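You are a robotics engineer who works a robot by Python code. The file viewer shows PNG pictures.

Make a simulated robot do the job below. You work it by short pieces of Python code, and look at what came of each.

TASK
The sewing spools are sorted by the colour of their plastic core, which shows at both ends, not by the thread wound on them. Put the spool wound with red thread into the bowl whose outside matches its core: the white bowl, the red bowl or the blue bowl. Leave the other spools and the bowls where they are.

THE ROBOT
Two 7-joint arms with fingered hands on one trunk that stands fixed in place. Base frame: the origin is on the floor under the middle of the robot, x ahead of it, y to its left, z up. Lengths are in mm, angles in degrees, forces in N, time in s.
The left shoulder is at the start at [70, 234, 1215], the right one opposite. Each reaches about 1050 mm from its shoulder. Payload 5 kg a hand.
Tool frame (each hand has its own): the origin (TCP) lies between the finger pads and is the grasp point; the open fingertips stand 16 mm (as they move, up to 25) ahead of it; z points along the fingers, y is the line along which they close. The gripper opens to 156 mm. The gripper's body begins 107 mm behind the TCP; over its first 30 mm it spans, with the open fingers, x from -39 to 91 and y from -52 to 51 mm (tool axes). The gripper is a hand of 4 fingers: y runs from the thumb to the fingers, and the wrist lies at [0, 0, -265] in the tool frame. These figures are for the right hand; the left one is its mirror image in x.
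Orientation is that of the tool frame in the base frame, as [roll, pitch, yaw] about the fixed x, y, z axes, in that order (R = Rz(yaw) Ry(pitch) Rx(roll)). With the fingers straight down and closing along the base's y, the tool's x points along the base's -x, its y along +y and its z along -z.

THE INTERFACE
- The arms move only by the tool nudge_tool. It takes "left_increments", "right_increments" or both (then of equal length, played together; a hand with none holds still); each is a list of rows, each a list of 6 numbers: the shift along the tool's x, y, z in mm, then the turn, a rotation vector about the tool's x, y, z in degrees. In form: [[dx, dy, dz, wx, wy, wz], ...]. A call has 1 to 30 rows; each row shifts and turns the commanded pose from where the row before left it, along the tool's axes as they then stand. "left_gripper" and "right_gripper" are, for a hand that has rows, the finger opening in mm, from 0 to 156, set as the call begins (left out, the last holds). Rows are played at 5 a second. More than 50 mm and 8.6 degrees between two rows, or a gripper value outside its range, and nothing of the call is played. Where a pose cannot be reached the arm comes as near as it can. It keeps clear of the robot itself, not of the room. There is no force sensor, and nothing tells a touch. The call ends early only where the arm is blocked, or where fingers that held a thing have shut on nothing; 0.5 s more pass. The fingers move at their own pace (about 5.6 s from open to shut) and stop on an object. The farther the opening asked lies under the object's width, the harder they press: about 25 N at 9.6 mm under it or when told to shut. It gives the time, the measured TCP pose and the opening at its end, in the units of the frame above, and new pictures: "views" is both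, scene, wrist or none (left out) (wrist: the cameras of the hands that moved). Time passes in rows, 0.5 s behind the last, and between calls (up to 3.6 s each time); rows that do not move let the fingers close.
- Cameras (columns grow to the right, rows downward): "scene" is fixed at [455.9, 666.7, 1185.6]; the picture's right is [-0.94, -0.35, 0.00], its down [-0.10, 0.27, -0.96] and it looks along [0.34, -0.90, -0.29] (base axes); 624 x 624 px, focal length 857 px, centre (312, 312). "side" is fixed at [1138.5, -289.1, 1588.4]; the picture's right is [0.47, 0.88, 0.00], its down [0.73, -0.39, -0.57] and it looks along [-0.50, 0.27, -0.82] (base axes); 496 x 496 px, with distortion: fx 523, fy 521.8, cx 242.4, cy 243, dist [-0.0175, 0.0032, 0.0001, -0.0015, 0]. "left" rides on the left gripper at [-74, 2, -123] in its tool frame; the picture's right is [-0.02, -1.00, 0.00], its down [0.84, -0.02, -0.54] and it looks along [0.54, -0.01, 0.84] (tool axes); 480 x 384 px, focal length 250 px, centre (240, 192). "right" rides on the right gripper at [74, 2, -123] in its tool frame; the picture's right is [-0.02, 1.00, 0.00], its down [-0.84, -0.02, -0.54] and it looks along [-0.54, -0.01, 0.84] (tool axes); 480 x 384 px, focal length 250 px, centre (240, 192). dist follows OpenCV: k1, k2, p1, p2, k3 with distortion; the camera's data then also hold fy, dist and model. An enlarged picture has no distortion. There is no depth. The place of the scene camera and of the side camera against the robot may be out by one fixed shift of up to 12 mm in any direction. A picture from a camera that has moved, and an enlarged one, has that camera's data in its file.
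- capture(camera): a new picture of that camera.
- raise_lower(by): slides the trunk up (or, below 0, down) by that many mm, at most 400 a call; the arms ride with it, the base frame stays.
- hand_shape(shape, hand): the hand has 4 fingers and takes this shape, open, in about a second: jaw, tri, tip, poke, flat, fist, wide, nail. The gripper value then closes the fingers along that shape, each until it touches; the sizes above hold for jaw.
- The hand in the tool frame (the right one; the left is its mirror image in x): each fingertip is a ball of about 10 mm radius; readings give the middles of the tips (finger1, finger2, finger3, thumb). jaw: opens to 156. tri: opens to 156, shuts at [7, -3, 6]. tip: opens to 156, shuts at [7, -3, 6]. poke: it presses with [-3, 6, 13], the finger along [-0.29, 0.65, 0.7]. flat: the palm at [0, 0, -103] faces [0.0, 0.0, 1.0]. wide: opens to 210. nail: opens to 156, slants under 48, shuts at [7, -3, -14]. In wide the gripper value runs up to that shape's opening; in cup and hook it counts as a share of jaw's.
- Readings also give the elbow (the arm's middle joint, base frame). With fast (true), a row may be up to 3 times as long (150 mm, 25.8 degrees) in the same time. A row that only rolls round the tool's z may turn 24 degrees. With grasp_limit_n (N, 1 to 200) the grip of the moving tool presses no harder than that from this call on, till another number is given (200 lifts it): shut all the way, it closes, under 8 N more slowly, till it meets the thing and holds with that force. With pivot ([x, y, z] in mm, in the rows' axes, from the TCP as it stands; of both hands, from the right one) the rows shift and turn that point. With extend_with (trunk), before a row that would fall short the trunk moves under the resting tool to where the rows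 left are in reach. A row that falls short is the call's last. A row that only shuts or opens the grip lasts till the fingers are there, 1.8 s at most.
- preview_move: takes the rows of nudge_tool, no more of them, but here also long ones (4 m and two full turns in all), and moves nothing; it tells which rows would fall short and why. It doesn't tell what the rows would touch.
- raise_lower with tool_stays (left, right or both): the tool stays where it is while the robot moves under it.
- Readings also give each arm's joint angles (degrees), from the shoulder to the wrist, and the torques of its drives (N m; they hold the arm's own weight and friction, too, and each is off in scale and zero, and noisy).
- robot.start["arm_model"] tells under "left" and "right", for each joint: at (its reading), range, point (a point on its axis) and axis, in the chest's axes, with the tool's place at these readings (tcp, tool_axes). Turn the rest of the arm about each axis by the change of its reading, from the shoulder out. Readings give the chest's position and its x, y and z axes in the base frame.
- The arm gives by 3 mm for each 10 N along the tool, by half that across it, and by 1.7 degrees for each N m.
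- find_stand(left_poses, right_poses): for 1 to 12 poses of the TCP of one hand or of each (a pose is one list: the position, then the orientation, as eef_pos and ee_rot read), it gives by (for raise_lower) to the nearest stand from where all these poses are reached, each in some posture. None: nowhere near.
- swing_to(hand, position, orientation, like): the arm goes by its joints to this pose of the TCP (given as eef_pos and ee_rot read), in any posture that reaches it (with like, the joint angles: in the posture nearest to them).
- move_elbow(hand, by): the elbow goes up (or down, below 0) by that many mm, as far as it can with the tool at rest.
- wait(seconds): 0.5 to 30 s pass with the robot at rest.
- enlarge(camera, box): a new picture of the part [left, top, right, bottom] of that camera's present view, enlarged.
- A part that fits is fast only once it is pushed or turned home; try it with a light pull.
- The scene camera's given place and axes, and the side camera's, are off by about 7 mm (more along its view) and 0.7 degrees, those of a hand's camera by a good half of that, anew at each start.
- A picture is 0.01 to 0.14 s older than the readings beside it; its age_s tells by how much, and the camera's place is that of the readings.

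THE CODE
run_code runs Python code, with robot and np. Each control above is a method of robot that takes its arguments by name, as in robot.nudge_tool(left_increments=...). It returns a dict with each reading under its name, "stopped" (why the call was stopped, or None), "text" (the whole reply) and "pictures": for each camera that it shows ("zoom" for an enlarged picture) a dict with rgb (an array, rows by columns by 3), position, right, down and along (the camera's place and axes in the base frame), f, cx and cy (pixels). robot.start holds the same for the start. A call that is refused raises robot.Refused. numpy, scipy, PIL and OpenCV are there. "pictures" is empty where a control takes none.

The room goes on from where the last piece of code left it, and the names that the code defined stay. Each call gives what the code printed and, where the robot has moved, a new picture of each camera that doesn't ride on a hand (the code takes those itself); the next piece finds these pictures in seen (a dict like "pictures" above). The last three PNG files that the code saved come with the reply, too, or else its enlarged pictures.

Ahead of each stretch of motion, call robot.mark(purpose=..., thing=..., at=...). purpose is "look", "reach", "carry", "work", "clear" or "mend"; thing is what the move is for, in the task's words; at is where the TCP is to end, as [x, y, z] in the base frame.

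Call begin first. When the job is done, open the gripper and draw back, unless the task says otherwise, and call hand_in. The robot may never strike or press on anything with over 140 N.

Request:
begin()

```text
The code runs in /workdir/runs/start0.
clock: 0.0
left_eef_pos: [708.6, 226.1, 1111.8]
left_ee_rot: [-180.0, 0.1, -180.0]
left_finger_gap: 155.7
left_shape: jaw
left_fingertips: [[-21.5, 87.9, 5.6], [22.4, 87.5, 6.0], [21.6, -88.7, 5.9], [-22.2, -88.0, 6.6]]
left_joint angles: [87.1, 37.1, -61.1, 65.4, -104.3, 113.4, -65.3]
left_joint torques: [25.94, 1.14, 11.76, 1.82, 0.95, -0.06, 0.23]
left_elbow: [370.0, 424.2, 1216.6]
right_eef_pos: [560.8, -256.7, 1117.5]
right_ee_rot: [-180.0, 0.0, -179.9]
right_finger_gap: 155.9
right_shape: jaw
right_fingertips: [[21.5, 86.7, 6.5], [-22.2, 87.0, 6.6], [-22.2, -87.8, 6.7], [22.4, -86.8, 5.5]]
right_joint angles: [82.2, 58.3, -58.5, 97.3, -91.1, 115.2, 127.6]
right_joint torques: [22.83, 3.12, 14.34, 1.53, 0.98, -0.1, 0.14]
right_elbow: [277.7, -521.0, 1202.3]
trunk travel left (down, up): [-601.0, 339.0]
chest position: [-0.9, 0.2, 1214.7]
chest axes: [[1.0, -0.0002, -0.0002], [0.0002, 1.0, 0.0], [0.0002, 0.0, 1.0]]
at 0 s; pictures: scene, side
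```

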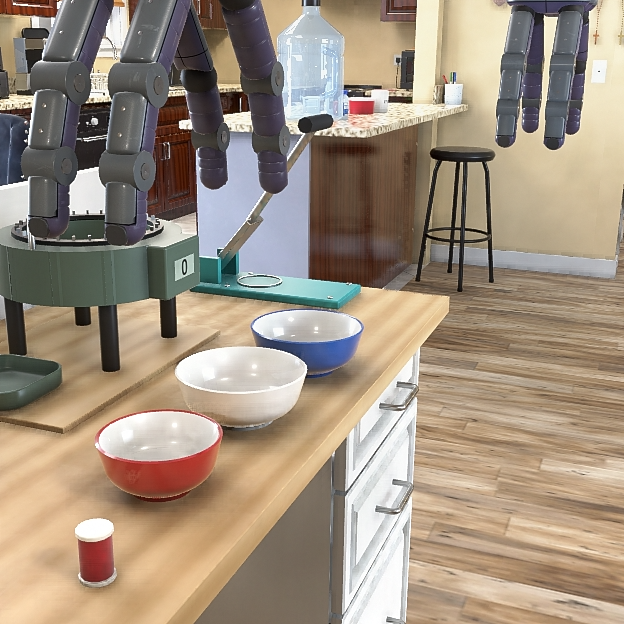

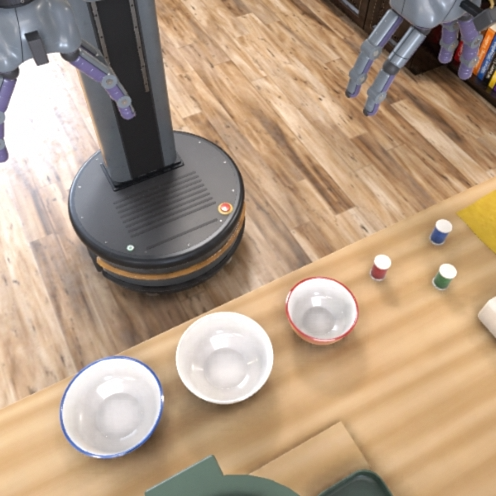

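```python
print(robot.start.keys())
for k,v in robot.start['pictures'].items():
    print(k,{a:b for a,b in v.items() if a!='rgb'})
print(robot.start['arm_model'])
from PIL import Image
a=robot.enlarge(camera='scene',box=[45,500,149,604]);Z1=a['pictures']['zoom']
print({k:v for k,v in Z1.items() if k!='rgb'},Z1['rgb'].shape)
b=robot.enlarge(camera='side',box=[355,195,475,315]);Z2=b['pictures']['zoom']
print({k:v for k,v in Z2.items() if k!='rgb'},Z2['rgb'].shape)
c=robot.capture(camera='left');L0=c['pictures']['left']
print({k:v for k,v in L0.items() if k!='rgb'})
Image.fromarray(Z1['rgb']).save('a.png');Image.fromarray(Z2['rgb']).save('b.png');Image.fromarray(L0['rgb']).resize((960,768)).save('c.png')
```

```text
dict_keys(['stopped', 'text', 'clock', 'left_eef_pos', 'left_ee_rot', 'left_finger_gap', 'left_shape', 'left_fingertips', 'left_joint angles', 'left_joint torques', 'left_elbow', 'right_eef_pos', 'right_ee_rot', 'right_finger_gap', 'right_shape', 'right_fingertips', 'right_joint angles', 'right_joint torques', 'right_elbow', 'trunk travel left (down, up)', 'chest position', 'chest axes', 'pictures', 'arm_model'])
scene {'position': array([ 455.9,  666.7, 1185.6]), 'right': array([-0.9362, -0.3514,  0.    ]), 'down': array([-0.101 ,  0.269 , -0.9578]), 'along': array([ 0.3366, -0.8967, -0.2874]), 'f': 857.2, 'cx': 312.0, 'cy': 312.0, 'age_s': 0.09}
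right {'position': array([ 489.1, -255.8, 1241.8]), 'right': array([2.360e-02, 9.997e-01, 6.000e-04]), 'down': array([ 0.8389, -0.0201,  0.544 ]), 'along': array([ 0.5438, -0.0124, -0.8391]), 'f': 250.1, 'cx': 240.0, 'cy': 192.0, 'age_s': 0.107}
left {'position': array([ 780. ,  227.3, 1234.1]), 'right': array([ 0.0235, -0.9997, -0.0011]), 'down': array([-0.8385, -0.0203,  0.5445]), 'along': array([-0.5445, -0.0118, -0.8387]), 'f': 250.1, 'cx': 240.0, 'cy': 192.0, 'age_s': 0.11}
side {'position': array([1138.5, -289.1, 1588.4]), 'right': array([0.473, 0.881, 0.   ]), 'down': array([ 0.7259, -0.3898, -0.5666]), 'along': array([-0.4992,  0.268 , -0.824 ]), 'f': 523.0, 'cx': 242.4, 'cy': 243.0, 'fy': 521.8, 'dist': array([-0.0175,  0.0032,  0.0001, -0.0015,  0.    ]), 'model': 'radial', 'age_s': 0.102}
{'left': {'at': [87.09, 37.1, -61.15, 65.4, -104.27, 113.38, -65.28], 'range': [[-66.0, 170.0], [-23.0, 147.0], [-147.0, 147.0], [2.0, 144.0], [-164.0, 164.0], [-115.0, 115.0], [-172.0, 172.0]], 'point': [[69.8, 157.0, 0.1], [69.8, 233.6, 0.1], [153.7, 297.2, -4.2], [367.8, 422.7, 0.8], [496.8, 398.3, 47.1], [707.9, 226.3, 161.2], [707.9, 226.3, 106.2]], 'axis': [[0.0, -1.0, 0.0], [0.0506, 0.0, 0.9987], [-0.7966, -0.6032, 0.0404], [0.2464, -0.3849, -0.8895], [-0.8336, 0.384, -0.3971], [0.4184, 0.9083, 0.0001], [-0.0003, 0.0001, 1.0]], 'slides': [False, False, False, False, False, False, False], 'tcp': [708.0, 226.3, -103.4], 'tool_axes': [[-1.0, 0.0002, -0.0003], [0.0002, 1.0, -0.0001], [0.0003, -0.0001, -1.0]]}, 'right': {'at': [82.19, 58.29, -58.46, 97.28, -91.12, 115.16, 127.6], 'range': [[-66.0, 170.0], [-23.0, 147.0], [-147.0, 147.0], [2.0, 144.0], [-164.0, 164.0], [-115.0, 115.0], [-172.0, 172.0]], 'point': [[69.8, -156.9, 0.1], [69.8, -233.5, 0.1], [124.7, -323.2, -7.4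], [278.7, -517.8, -11.2], [395.9, -468.9, 45.8], [560.5, -256.5, 168.0], [560.6, -256.5, 113.0]], 'axis': [[0.0, -1.0, 0.0], [-0.1358, 0.0, -0.9907], [0.5207, -0.8507, -0.0713], [-0.3251, -0.2749, 0.9049], [0.717, 0.5522, 0.4254], [-0.6101, 0.7923, -0.0001], [0.0003, 0.0, -1.0]], 'slides': [False, False, False, False, False, False, False], 'tcp': [560.6, -256.5, -96.6], 'tool_axes': [[-1.0, 0.0, -0.0003], [0.0, 1.0, 0.0], [0.0003, 0.0, -1.0]]}}
{'position': array([ 455.9,  666.7, 1185.6]), 'right': array([-0.9362, -0.3514,  0.    ]), 'down': array([-0.101 ,  0.269 , -0.9578]), 'along': array([ 0.3366, -0.8967, -0.2874]), 'f': 5143.3, 'cx': 1602.0, 'cy': -1128.0, 'age_s': 0.09} (624, 624, 3)
{'position': array([1138.5, -289.1, 1588.4]), 'right': array([0.473, 0.881, 0.   ]), 'down': array([ 0.7259, -0.3898, -0.5666]), 'along': array([-0.4992,  0.268 , -0.824 ]), 'f': 2141.7, 'cx': -462.2, 'cy': 198.5, 'age_s': 0.102} (496, 496, 3)
{'position': array([ 780. ,  227.3, 1234.1]), 'right': array([ 0.0235, -0.9997, -0.0011]), 'down': array([-0.8385, -0.0203,  0.5445]), 'along': array([-0.5445, -0.0118, -0.8387]), 'f': 250.1, 'cx': 240.0, 'cy': 192.0, 'age_s': 0.11}
at 0 s; pictures: a.png, b.png, c.png
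```

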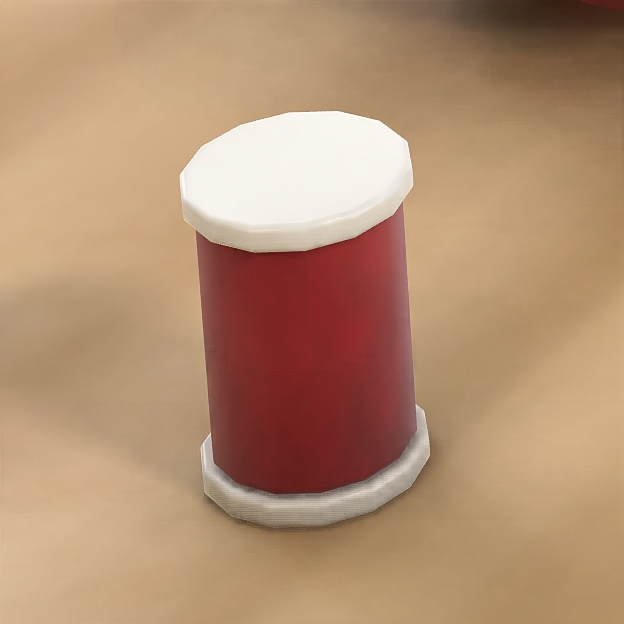

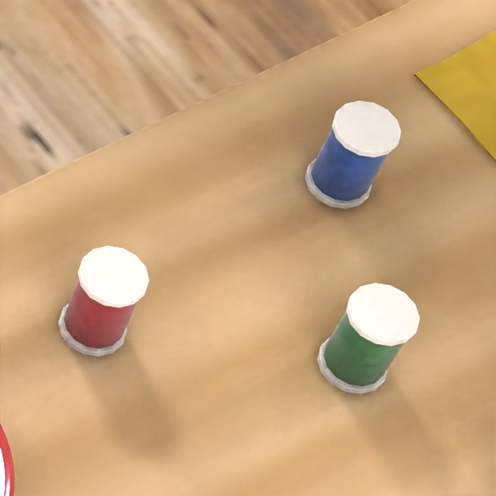

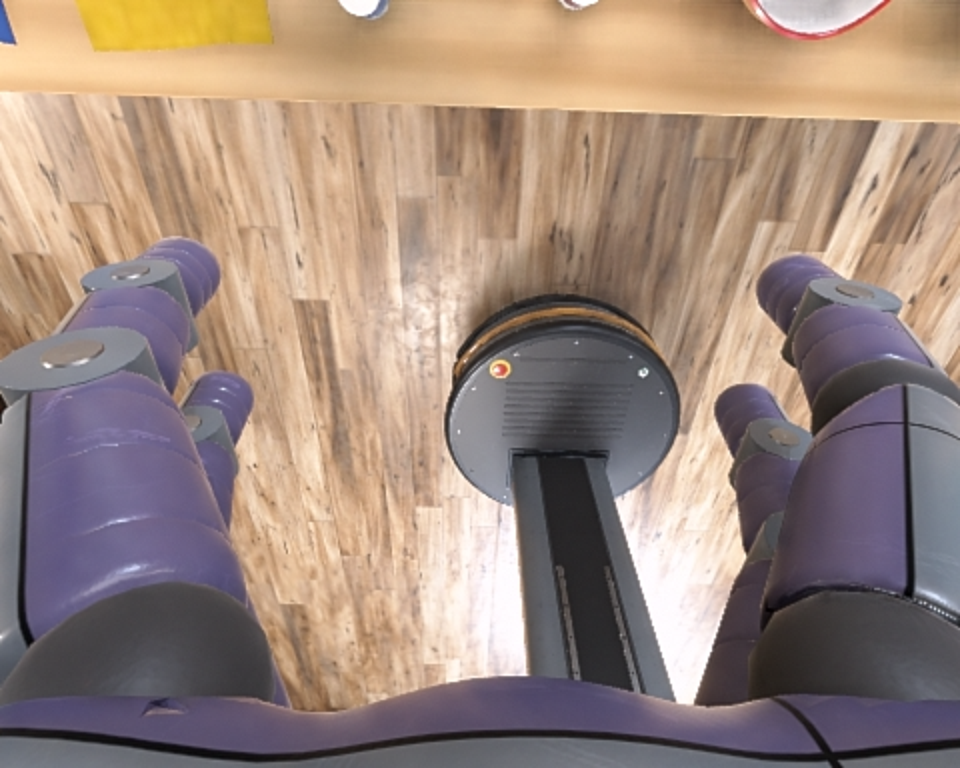

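```python
import cv2
from scipy.spatial.transform import Rotation as Rot, Slerp
def ray(P,u,v):
    if 'dist' in P:
        K=np.array([[P['f'],0,P['cx']],[0,P['fy'],P['cy']],[0,0,1]])
        x,y=cv2.undistortPoints(np.array([[[u,v]]],float),K,np.array(P['dist']))[0,0]
    else: x,y=(u-P['cx'])/P['f'],(v-P['cy'])/P['f']
    d=P['right']*x+P['down']*y+P['along'];return np.array(P['position']),d/np.linalg.norm(d)
def tri(*rs):
    A=sum(np.eye(3)-np.outer(d,d) for o,d in rs);b=sum((np.eye(3)-np.outer(d,d))@o for o,d in rs)
    p=np.linalg.solve(A,b);return p.round(1),[round(np.linalg.norm(np.cross(p-o,d)),1) for o,d in rs]
def onz(r,z):
    o,d=r;return (o+d*(z-o[2])/d[2]).round(1)
def proj(P,p):
    q=np.array(p)-P['position'];z=q@P['along'];return np.array([P['cx']+P['f']*(q@P['right'])/z,P['cy']+P['f']*(q@P['down'])/z]).T
print('top',tri(ray(Z1,296,171),ray(Z2,113,276)))
print('bottom',tri(ray(Z1,316,468),ray(Z2,93,327)))
S=robot.start['pictures']['scene'];D=robot.start['pictures']['side']
print('white',tri(ray(S,241,369),ray(D,224.5,358)))
print('red',tri(ray(S,158.5,436),ray(D,322,309)))
print('blue',tri(ray(S,307,326),ray(D,112,407)))
Z3=robot.enlarge(camera='scene',box=[160,300,320,460])['pictures']['zoom']
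Z4=robot.enlarge(camera='side',box=[160,295,290,425])['pictures']['zoom']
Image.fromarray(Z3['rgb']).save('a.png');Image.fromarray(Z4['rgb']).save('b.png');Image.fromarray(robot.start['pictures']['right']['rgb']).resize((960,768)).save('c.png')
```

```text
top (array([828.4, 157.9, 823.1]), [np.float64(4.1), np.float64(4.1)])
bottom (array([827.7, 159.7, 778.9]), [np.float64(4.2), np.float64(4.2)])
white (array([ 857.6, -169.6,  839.8]), [np.float64(0.7), np.float64(0.7)])
red (array([858.2,   9.3, 834.2]), [np.float64(2.3), np.float64(2.3)])
blue (array([ 845.7, -346. ,  839.6]), [np.float64(2.6), np.float64(2.6)])
at 0 s; pictures: a.png, b.png, c.png
```

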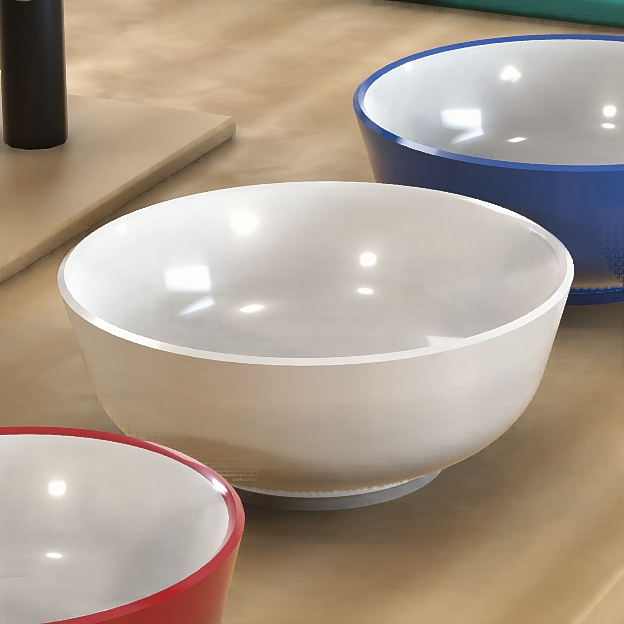

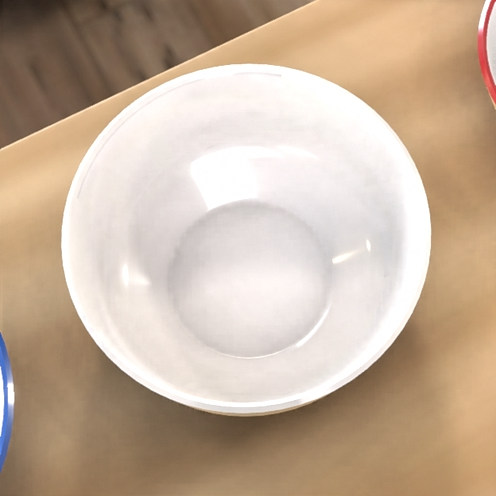

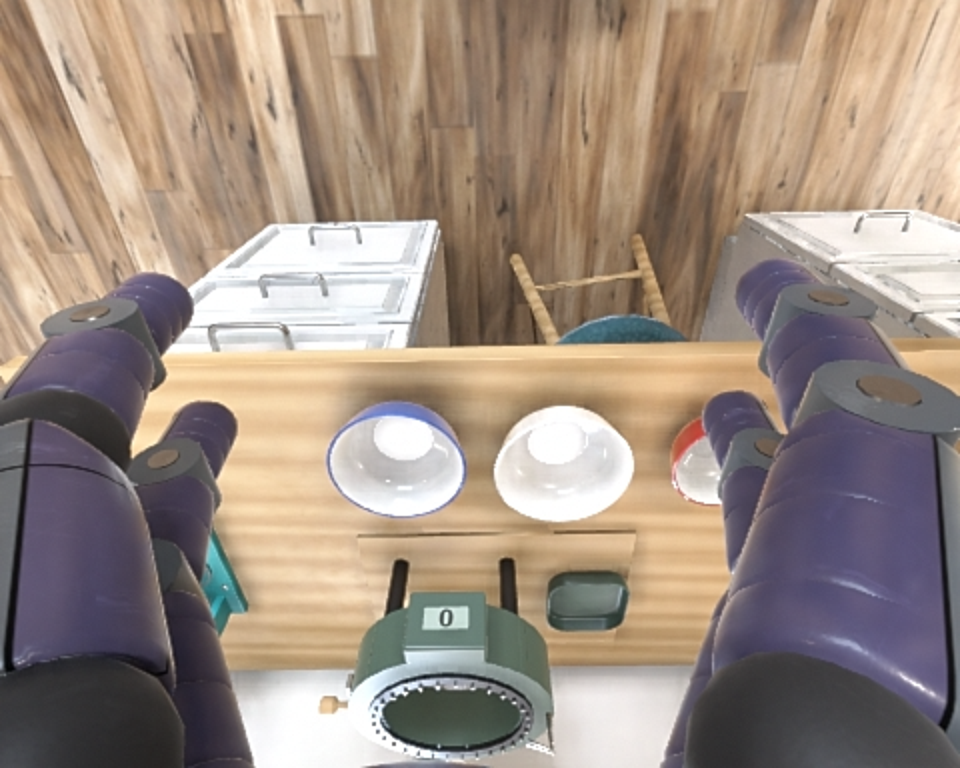

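```python
R0=Rot.from_euler('xyz',[180,0,180],degrees=True)
def ori(tilt,az,roll=0):
    return Rot.from_euler('z',az,degrees=True)*Rot.from_euler('y',-tilt,degrees=True)*R0*Rot.from_euler('z',roll,degrees=True)
def eul(R): return R.as_euler('xyz',degrees=True).round(2).tolist()
print(ori(30,-27).as_matrix().round(2))
for t in (15,20,25,28,32,36):
    r=robot.find_stand(left_poses=[[828,158,815]+eul(ori(t,-6)),[858,-170,822]+eul(ori(t,-27)),[858,-170,900]+eul(ori(t,-27))])
    print('L',t,r['text'])
for t in (10,15,20,25):
    r=robot.find_stand(right_poses=[[828,158,815]+eul(ori(t,27)),[858,-170,822]+eul(ori(t,5)),[858,-170,900]+eul(ori(t,5))])
    print('R',t,r['text'])
RC=robot.start['pictures']['right']
Z5=robot.enlarge(camera='right',box=[235,185,335,275])['pictures']['zoom']
Z6=robot.enlarge(camera='scene',box=[0,0,310,310])['pictures']['zoom']
Z7=robot.enlarge(camera='side',box=[336,0,496,160])['pictures']['zoom']
Image.fromarray(Z5['rgb']).save('a.png');Image.fromarray(Z6['rgb']).save('b.png');Image.fromarray(Z7['rgb']).save('c.png')
print(Z5['rgb'].shape)
```

```text
[[-0.77  0.45  0.45]
 [ 0.39  0.89 -0.23]
 [-0.5   0.   -0.87]]
L 15 by: None
L 20 by: None
L 25 by: None
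L 28 by: None
L 32 by: None
L 36 by: -100.0
R 10 by: None
R 15 by: None
R 20 by: None
R 25 by: -200.0
(384, 480, 3)
at 0 s; pictures: scene, side, a.png, b.png, c.png
```

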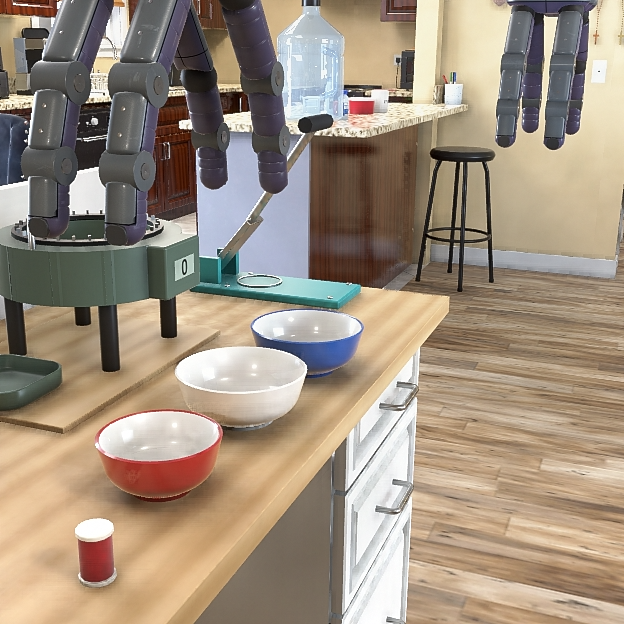

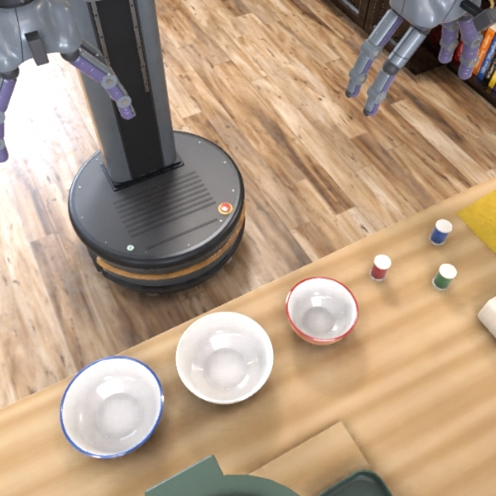

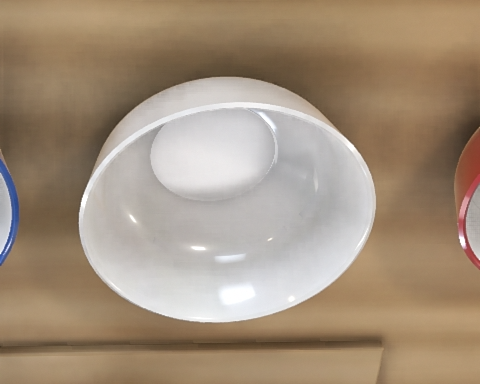

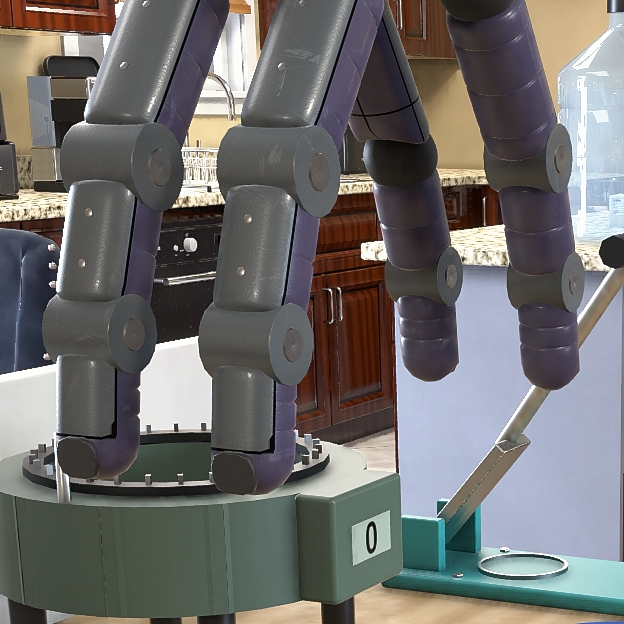

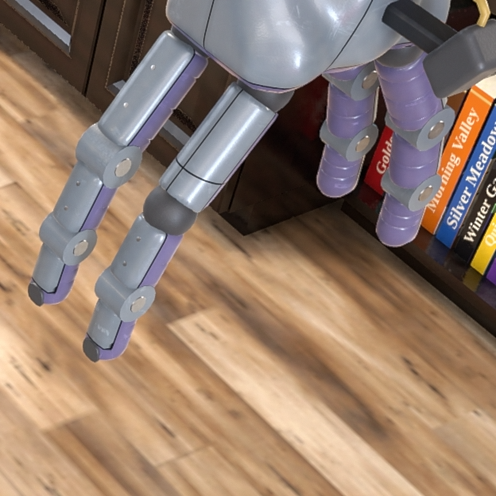

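```python
Z8=robot.enlarge(camera='scene',box=[470,20,620,170])['pictures']['zoom']
Z9=robot.enlarge(camera='side',box=[0,20,160,180])['pictures']['zoom']
Z10=robot.enlarge(camera='left',box=[160,0,460,120])['pictures']['zoom']
Image.fromarray(Z8['rgb']).save('a.png');Image.fromarray(Z9['rgb']).save('b.png');Image.fromarray(Z10['rgb']).save('c.png')
```

```text
at 0 s; pictures: a.png, b.png, c.png
```

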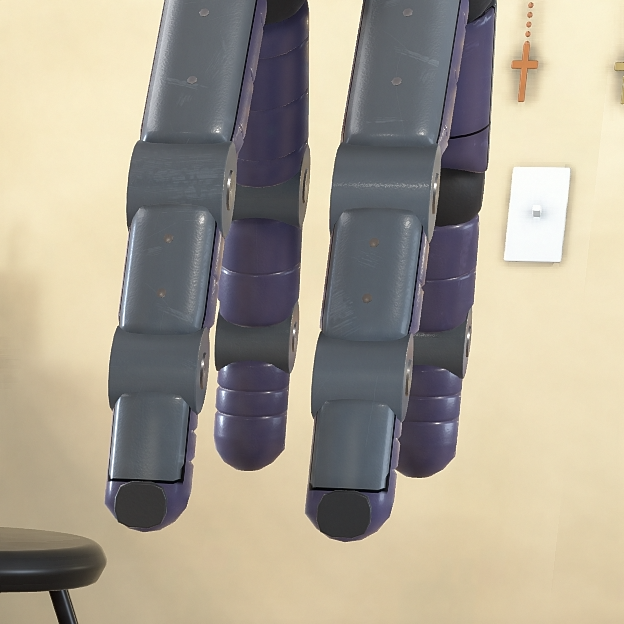

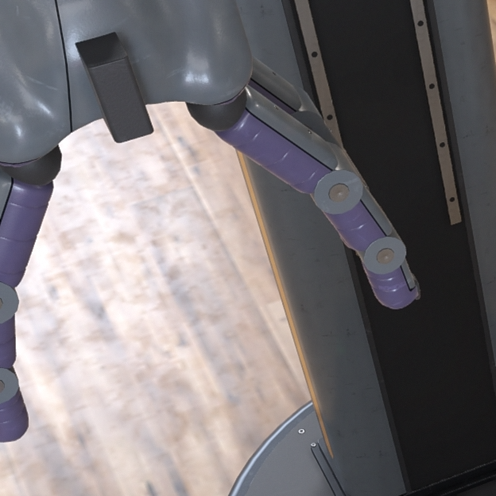

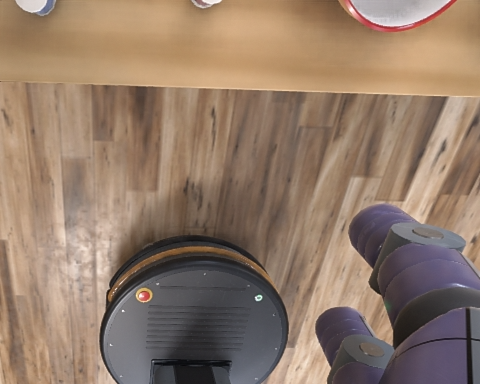

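```python
from scipy.optimize import least_squares
st=robot.start
def pose(r,h): return np.array(r[h+'_eef_pos'],float),Rot.from_euler('xyz',r[h+'_ee_rot'],degrees=True)
pl,Rl=pose(st,'left');pr,Rr=pose(st,'right')
tl=pl+Rl.apply([[-22,88,6],[22,88,6],[22,-88,6],[-22,-88,6]])
tr=pr+Rr.apply([[22,88,6],[-22,88,6],[-22,-88,6],[22,-88,6]])
def corr(P,c):
    Q=dict(P);R=Rot.from_rotvec(c[3:6],degrees=True)
    Q['position']=P['position']+c[:3]
    for k in('right','down','along'):Q[k]=R.apply(P[k])
    return Q
pts=[(0,Z6,tl[0],(101,443)),(0,Z6,tl[1],(254,454)),(0,Z6,tl[2],(550,360)),(0,Z6,tl[3],(430,352)),
(1,Z7,tl[0],(398,225)),(1,Z7,tl[1],(337,177)),(1,Z7,tl[2],(51,285)),(1,Z7,tl[3],(106,340)),
(0,Z8,tr[0],(350,497)),(0,Z8,tr[1],(148,488)),(0,Z8,tr[2],(250,436)),(0,Z8,tr[3],(421,442)),
(1,Z9,tr[1],(396,288)),(1,Z9,tr[2],(6,419)),
(2,L0,tl[0],(91,137.5)),(2,L0,tl[1],(111.5,201.5)),(2,L0,tl[2],(372,206.5)),(2,L0,tl[3],(397.5,146)),
(3,RC,tr[0],(386.5,148.5)),(3,RC,tr[1],(365.5,210.5)),(3,RC,tr[2],(104,215.5)),(3,RC,tr[3],(77.5,155))]
for c,P,p,uv in pts: print(c,(proj(P,p)-uv).round(1),((proj(P,p)-uv)/P['f']*np.linalg.norm(p-P['position'])).round(1))
rim=[(0,Z3,[(57,277),(574,268),(330,181),(300,366),(150,346),(480,338),(170,202),(480,201)]),
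(1,Z4,[(61,245),(431,235),(246,64),(250,415),(113,117),(378,114),(117,365),(380,360)]),
(3,Z5,[(79,222),(376,200),(232,102),(215,322),(120,294),(330,283),(130,137),(335,132)])]
flo=[(1,Z4,[(168,280),(332,278),(250,200),(251,358)]),(3,Z5,[(151,155),(277,147),(211,200),(170,188),(258,183)])]
redrim=[(0,S,[(95,440),(222.5,432),(162,409.5),(153,463.5)]),(1,D,[(285.5,305),(358.5,312),(320,277),(324,342)]),(2,Z10,[(395,31),(343,2),(456,1)])]
def res(x,v=False):
    C=x[:24].reshape(4,6);sp=x[24:27];zb=x[27];bw=x[28:32];fl=x[32:34];rb=x[34:38];o=[]
    for i in range(4):
        o+=list(C[i,:3]/(8 if i<2 else 3))+list(C[i,3:]/(.5 if i<2 else .3))
    for c,P,p,uv in pts:
        Q=corr(P,C[c]);o+=list((proj(Q,p)-uv)/P['f']*((p-P['position'])@P['along'])/0.8)
    for c,P,p,uv in [(0,Z1,sp,(296,171)),(1,Z2,sp,(113.5,275.5)),(0,Z1,[sp[0],sp[1],zb],(317,464)),(1,Z2,[sp[0],sp[1],zb],(92,328))]:
        Q=corr(P,C[c]);o+=list((proj(Q,p)-uv)/P['f']*((p-P['position'])@P['along'])/0.5)
    for L,b in((rim,bw),(flo,[bw[0],bw[1],fl[0],fl[1]]),(redrim,rb)):
        for c,P,U in L:
            Q=corr(P,C[c])
            for u in U:
                oo,d=ray(Q,*u);q=oo+d*(b[2]-oo[2])/d[2];o.append((np.hypot(q[0]-b[0],q[1]-b[1])-b[3])/1.2)
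    return np.array(o)
x0=np.r_[np.zeros(24),828,158,823,778,858,-170,840,75,785,35,858,9,834,58]
s=least_squares(res,x0,diff_step=None);X=s.x
print(X[:24].reshape(4,6).round(2));print(X[24:].round(1));print(res(X).round(1))
print(np.sqrt(np.diag(np.linalg.inv(s.jac.T@s.jac)))[24:].round(1))
CC=X[:24].reshape(4,6)
Q=corr(Z1,CC[0]);print('dia',np.linalg.norm(onz(ray(Q,181,180),X[26])-onz(ray(Q,411,162),X[26])))
Q=corr(Z2,CC[1]);print('blue',onz(ray(Q,367,128),X[26]),'green',onz(ray(Q,383,313),X[26]),'edge',onz(ray(Q,0,195),X[27]),onz(ray(Q,410,0),X[27]))
```

```text
0 [-5.9  0.3] [-1.5  0.1]
0 [-7.2  1.4] [-1.8  0.4]
0 [-12.8   0.7] [-4.3  0.2]
0 [-11.1   2.1] [-3.9  0.7]
1 [ 24.  -14.2] [13.1 -7.8]
1 [ 22.8 -16. ] [12.8 -9. ]
1 [ 14.5 -13.2] [ 7.2 -6.5]
1 [ 16.8 -11.8] [ 8.  -5.6]
0 [-41.9  -6.5] [-9.9 -1.5]
0 [-38.2  -3.8] [-9.1 -0.9]
0 [-38.9  -6.9] [-11.2  -2. ]
0 [-42.8  -8.6] [-12.2  -2.4]
1 [ -6.4 -10.1] [-3.  -4.7]
1 [-21.8  -2.2] [-10.  -1.]
2 [-15.5  -2.1] [-10.1  -1.4]
2 [-12.6   1.1] [-9.1  0.8]
2 [4.6 1.5] [3.3 1.1]
2 [ 5.2 -3.1] [ 3.4 -2. ]
3 [ 16.5 -14. ] [10.9 -9.2]
3 [14.8 -9.3] [10.8 -6.8]
3 [ 1.7 -8.6] [ 1.3 -6.3]
3 [  2.8 -12.6] [ 1.9 -8.3]
[[ 1.540e+00 -5.990e+00  9.200e-01 -6.000e-02  6.000e-01  6.000e-01]
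 [ 1.249e+01 -6.160e+00  1.775e+01  1.900e-01 -9.000e-02  4.000e-02]
 [ 4.390e+00  2.960e+00  8.030e+00 -5.000e-02 -9.000e-02  6.000e-02]
 [-8.790e+00  5.580e+00  1.960e+00 -5.000e-02 -1.300e-01  1.000e-02]]
[ 831.1  162.5  824.   779.7  861.4 -167.9  840.    75.2  786.1   35.
  861.6   11.8  834.8   60.2]
[ 0.2 -0.7  0.1 -0.1  1.2  1.2  1.6 -0.8  2.2  0.4 -0.2  0.1  1.5  1.
  2.7 -0.2 -0.3  0.2 -2.9  1.9  0.7 -0.2 -0.4  0.  -0.  -0.8 -0.1  0.3
 -0.1  0.1  0.3  0.1 -0.4  0.6  0.4  0.1  0.1 -0.3  0.  -0.2 -0.4  0.4
  0.1  0.5  0.3 -0.6 -0.4 -0.5  0.3 -0.7 -0.9  0.7 -0.2  0.5 -0.7 -0.1
  0.8  0.1 -0.4 -0.4 -0.1 -0.3  1.  -0.4 -0.7 -0.2  0.6  0.1  0.2  0.2
  0.5 -0.1  0.2 -0.2 -0.1  0.2 -0.1  0.2  0.9  0.9 -0.2 -1.1 -0.9 -0.4
  0.3 -0.1 -0.2  0.6  0.8 -0.1 -0.1  0.7  0.2  0.   0.3  0.2 -0.2 -0.5
 -0.2 -0.9  0.1  0.3  0.7  0.  -0.6  0.1 -0.  -0.7  0.1 -0.4 -0.1  0.2
  0.  -0.1  0.  -0.3  0.1 -0.3  0.7  0.2]
[0.9 0.8 1.2 1.3 1.  0.7 1.1 0.3 1.7 0.5 0.9 0.9 1.1 0.4]
dia 29.463536787018587
blue [821.  312.1 824. ] green [900.8 252.6 824. ] edge [751.6 168.3 779.7] [750.4 418.7 779.7]
at 0 s; pictures: none, as the robot has not moved
```

```python
robot.mark(purpose='reach',thing='spool wound with red thread',at=[825,165,815])
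r=robot.hand_shape(shape='tri',hand='left');print(r['text'])
L1=robot.capture(camera='left')['pictures']['left']
Image.fromarray(L1['rgb']).resize((960,768)).save('c.png')
```

```text
clock: 0.9
left_eef_pos: [708.5, 226.2, 1111.8]
left_ee_rot: [-180.0, 0.1, -180.0]
left_finger_gap: 155.7
left_shape: tri
left_fingertips: [[-21.5, 87.9, 5.6], [22.4, 87.5, 6.0], [21.6, -88.7, 5.9], [-22.2, -88.0, 6.6]]
left_joint angles: [87.1, 37.1, -61.1, 65.4, -104.3, 113.4, -65.3]
left_joint torques: [26.4, 0.88, 11.87, 2.67, 0.98, -0.09, 0.15]
left_elbow: [370.0, 424.2, 1216.6]
right_eef_pos: [560.9, -256.5, 1117.5]
right_ee_rot: [-180.0, 0.0, -179.9]
right_finger_gap: 155.9
right_shape: jaw
right_fingertips: [[21.5, 86.7, 6.5], [-22.2, 87.0, 6.6], [-22.2, -87.8, 6.7], [22.4, -86.8, 5.5]]
right_joint angles: [82.2, 58.3, -58.5, 97.3, -91.1, 115.2, 127.6]
right_joint torques: [23.13, 3.15, 14.14, 1.35, 0.94, -0.11, 0.15]
right_elbow: [277.7, -521.0, 1202.3]
trunk travel left (down, up): [-601.0, 339.0]
chest position: [-0.9, 0.2, 1214.7]
chest axes: [[1.0, 0.0001, -0.0002], [-0.0001, 1.0, 0.0], [0.0002, 0.0, 1.0]]
at 1 s; pictures: scene, side, c.png
```

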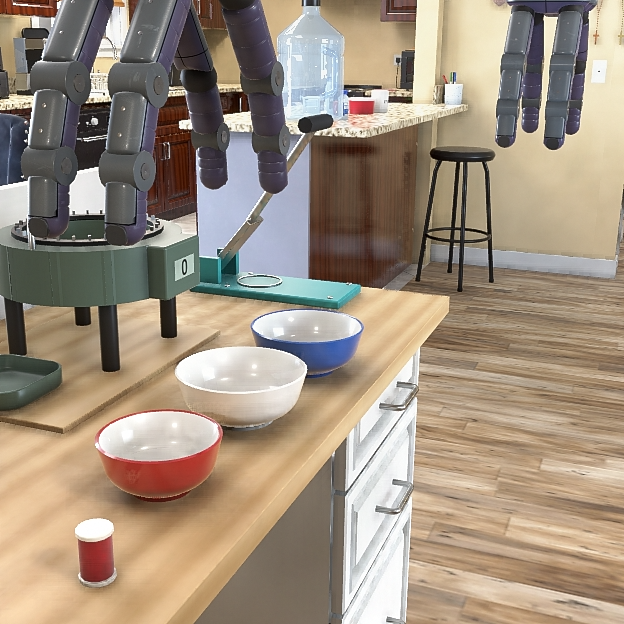

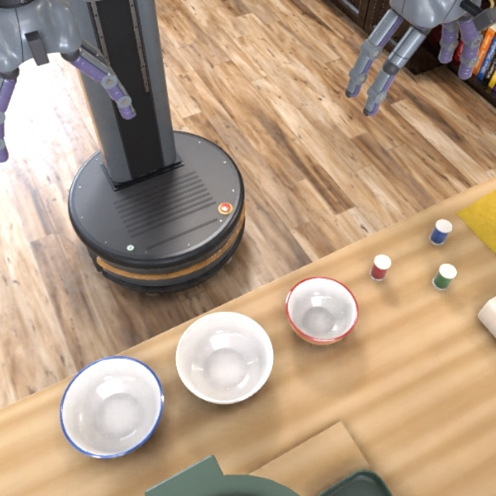

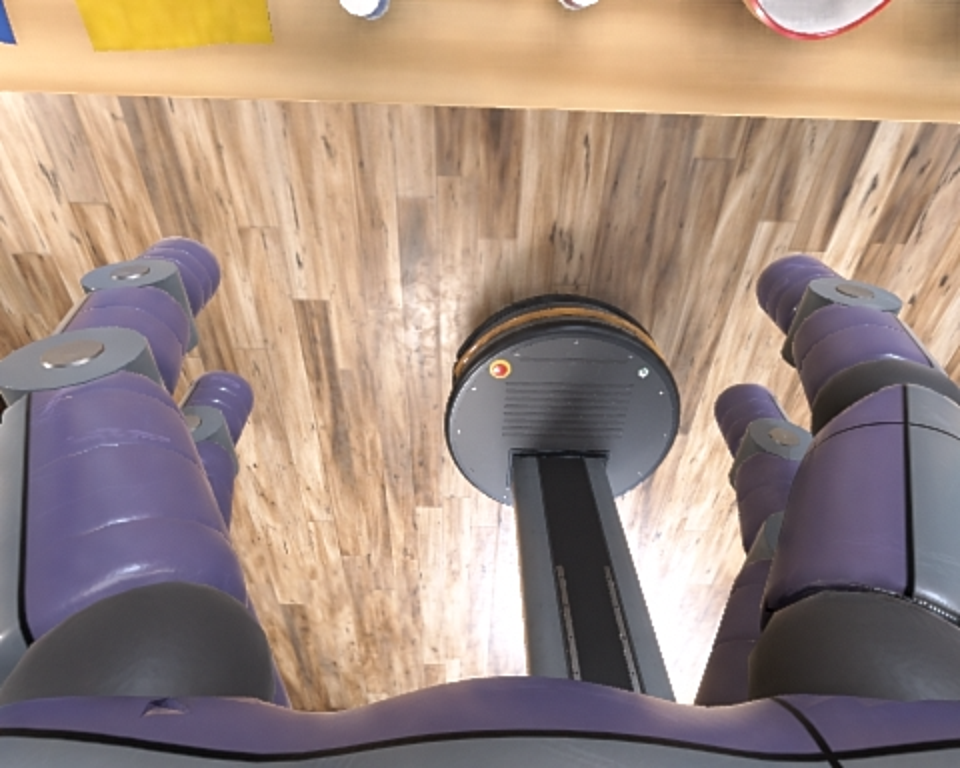

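```python
def onx(r,x):
    o,d=r;return o+d*(x-o[0])/d[0]
Q=corr(Z9,CC[1])
for n,uv,dx in (('mcp',(215,105),0),('pip',(338,192),11),('dip',(385,256),10),('tip',(396,288),0)):
    print(n,Rr.inv().apply(onx(ray(Q,*uv),583+dx)-pr).round(1))
Q=corr(Z6,CC[0]);Q2=corr(Z7,CC[1])
for n,a,b in (('f1 pip',(122,163),(417,122)),('f1 dip',(100,333),(409,185)),('th dip',(423,272),(123,292)),('f3 pip',(525,155),(107,158)),('f3 dip',(547,280),(66,237))):
    p,e=tri(ray(Q,*a),ray(Q2,*b));print(n,Rl.inv().apply(p-pl).round(1),e)
M=st['arm_model']['left']
def fk(q):
    R=Rot.identity();t=np.zeros(3);P=[]
    for i in range(7):
        a=np.array(M['axis'][i]);p=np.array(M['point'][i]);Ri=Rot.from_rotvec(a*np.radians(q[i]-M['at'][i]))
        P.append(R.apply(p)+t)
        t=R.apply(p-Ri.apply(p))+t;R=R*Ri
    return R.apply(M['tcp'])+t,R*Rot.from_matrix(np.array(M['tool_axes']).T),P
for e in (2,10,15,20,25,30,40):
    q=list(M['at']);q[3]=e;P=fk(q)[2];print(e,np.linalg.norm(P[5]-P[1]).round(1))
for t in (32,33,34,35,36,38,40,42,45):
    r=robot.find_stand(left_poses=[[826,163,818]+eul(ori(t,-10)),[856,-165,826]+eul(ori(t,-27)),[850,-160,900]+eul(ori(t,-27))])
    print('L',t,r['text'])
```

```text
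mcp [ -22.3   34.8 -106.5]
pip [-33.3  70.5 -60.3]
dip [-32.3  83.8 -20.9]
tip [-22.4  87.6   6.4]
f1 pip [-25.   67.1 -59.7] [np.float64(0.5), np.float64(0.5)]
f1 dip [-23.   83.  -19.8] [np.float64(0.5), np.float64(0.5)]
th dip [-22.7 -85.8 -20.9] [np.float64(0.3), np.float64(0.3)]
f3 pip [ 19.9 -73.4 -59.5] [np.float64(0.1), np.float64(0.1)]
f3 dip [ 22.1 -85.3 -20.2] [np.float64(0.1), np.float64(0.1)]
2 777.0
10 774.6
15 771.2
20 766.3
25 760.0
30 752.3
40 732.5
L 32 by: -100.0
L 33 by: -100.0
L 34 by: -100.0
L 35 by: -100.0
L 36 by: -100.0
L 38 by: -100.0
L 40 by: -100.0
L 42 by: -100.0
L 45 by: -100.0
at 1 s; pictures: scene, side
```

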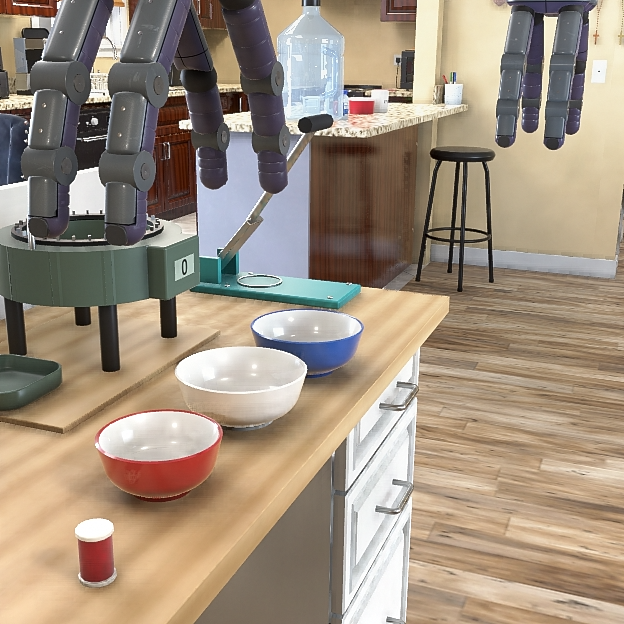

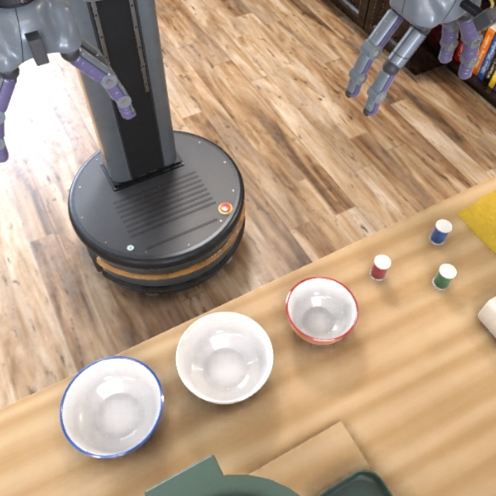

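```python
def rows_from(p,R,poses):
    out=[]
    for q,Q in poses:
        out.append(np.r_[R.inv().apply(np.array(q)-p),(R.inv()*Q).as_rotvec(degrees=True)].round(3).tolist());p,R=np.array(q,float),Q
    return out
def ease(n):
    t=np.arange(1,n+1)/n;return t*t*(3-2*t)
def bez(P,s):
    P=[np.array(p,float) for p in P]
    while len(P)>1:P=[a+(b-a)*s for a,b in zip(P[:-1],P[1:])]
    return P[0]
def curve(P,Ra,Rb,n):
    ss=np.linspace(0,1,400);B=np.array([bez(P,s) for s in ss]);L=np.r_[0,np.cumsum(np.linalg.norm(np.diff(B,axis=0),axis=1))];L/=L[-1]
    sl=Slerp([0,1],Rot.concatenate([Ra,Rb]))
    return [(bez(P,np.interp(e,L,ss)),sl(e)) for e in ease(n)]
def show(r):
    for k in ('stopped','clock','left_eef_pos','left_ee_rot','left_finger_gap','left_fingertips','left_joint angles','left_elbow','chest position'):print(k,r[k])
Rg=ori(34,-15)
pre=np.array([831,162.5,813])-Rg.apply([-7,0,6])-Rg.apply([0,0,70])
print(pre)
robot.mark(purpose='reach',thing='spool wound with red thread',at=pre.round().tolist())
r=robot.raise_lower(by=-120);show(r)
p,R=pose(r,'left')
rows=rows_from(p,R,curve([p,pre],R,Rg,14))
pv=robot.preview_move(left_increments=rows);print(pv['text'])
```

```text
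[784.34392447 175.00145776 872.09250519]
stopped None
clock 3.0
left_eef_pos [707.3, 225.9, 992.2]
left_ee_rot [-180.0, 0.1, -180.0]
left_finger_gap 155.7
left_fingertips [[-21.5, 87.9, 5.6], [22.4, 87.5, 6.0], [21.6, -88.7, 5.9], [-22.2, -88.0, 6.6]]
left_joint angles [87.4, 37.1, -61.4, 65.3, -104.0, 113.4, -65.3]
left_elbow [370.2, 422.6, 1101.0]
chest position [-1.0, -0.5, 1093.0]
every row is in reach
left fingertips at the last pose, as now bent (base frame): [[829.0, 255.0, 878.0], [793.0, 264.0, 854.0], [748.0, 94.0, 854.0], [783.0, 85.0, 878.0]]
at 3 s; pictures: scene, side
```

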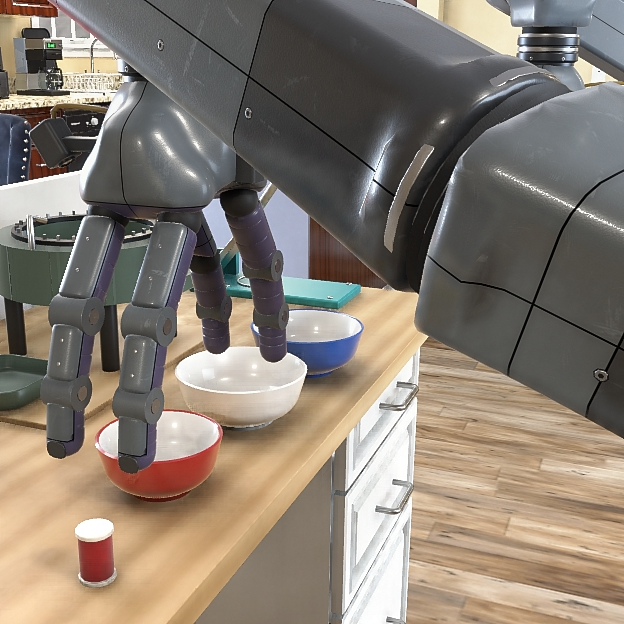

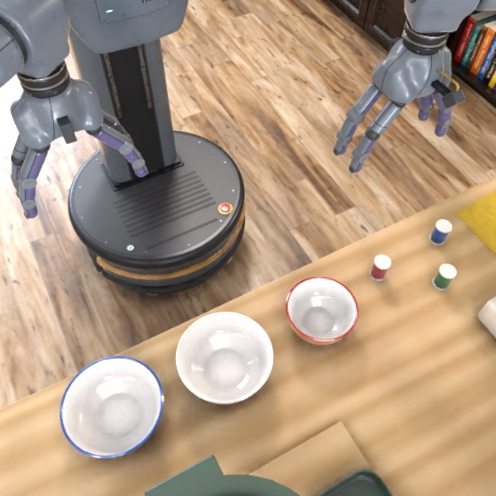

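```python
robot.mark(purpose='reach',thing='spool wound with red thread',at=pre.round().tolist())
r=robot.nudge_tool(left_increments=rows,left_gripper=66,views='wrist');show(r)
L2=r['pictures']['left'];Image.fromarray(L2['rgb']).resize((960,768)).save('c.png')
print(proj(corr(L2,np.zeros(6)),[831,162.5,824])*2)
```

```text
stopped None
clock 6.2
left_eef_pos [784.8, 174.3, 870.1]
left_ee_rot [179.6, 33.9, 165.0]
left_finger_gap 65.2
left_fingertips [[-22.8, 41.1, 6.0], [22.2, 42.2, 6.0], [21.7, -41.5, 6.5], [-21.8, -43.5, 8.1]]
left_joint angles [71.0, 48.5, -62.9, 87.1, -114.9, 69.7, -69.8]
left_elbow [314.5, 476.3, 1024.3]
chest position [-0.3, -0.9, 1094.9]
[482.90876234 243.25702086]
at 6 s; pictures: scene, side, c.png
```

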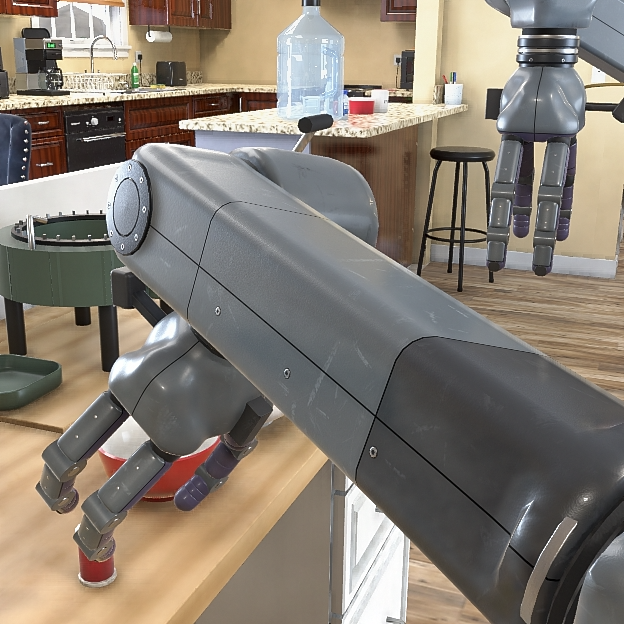

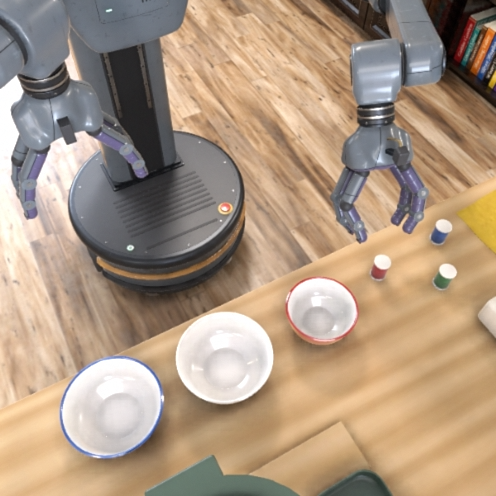

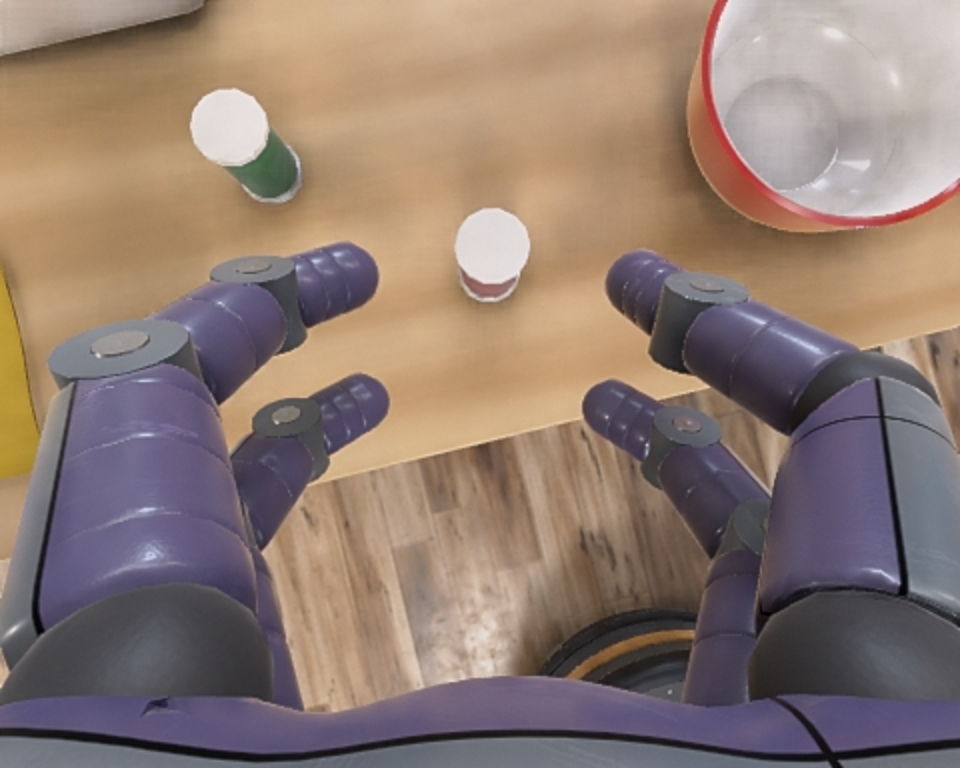

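```python
r2=r;p2,R2=pose(r2,'left')
Z11=robot.enlarge(camera='left',box=[140,80,350,248])['pictures']['zoom']
Z12=robot.enlarge(camera='side',box=[322,165,452,295])['pictures']['zoom']
Z13=robot.enlarge(camera='scene',box=[25,390,245,610])['pictures']['zoom']
Image.fromarray(Z11['rgb']).resize((960,768),Image.LANCZOS).save('a.png');Image.fromarray(Z12['rgb']).save('b.png');Image.fromarray(Z13['rgb']).save('c.png')
t2=p2+R2.apply(r2['left_fingertips'])
print(proj(Z11,t2)*2,proj(corr(Z12,CC[1]),t2),proj(corr(Z13,CC[0]),t2))
```

```text
[[129.75295799 261.14972925]
 [164.15262032 564.64801807]
 [751.39483952 569.47366037]
 [822.35055169 277.03856057]] [[319.94850757 241.64188679]
 [276.84503289 210.59368837]
 [111.21683933 245.10128581]
 [144.11465475 280.65180428]] [[124.84000214 305.12373325]
 [226.22171982 442.81545098]
 [460.72221179 309.57047284]
 [367.595064   194.1688788 ]]
at 6 s; pictures: a.png, b.png, c.png
```

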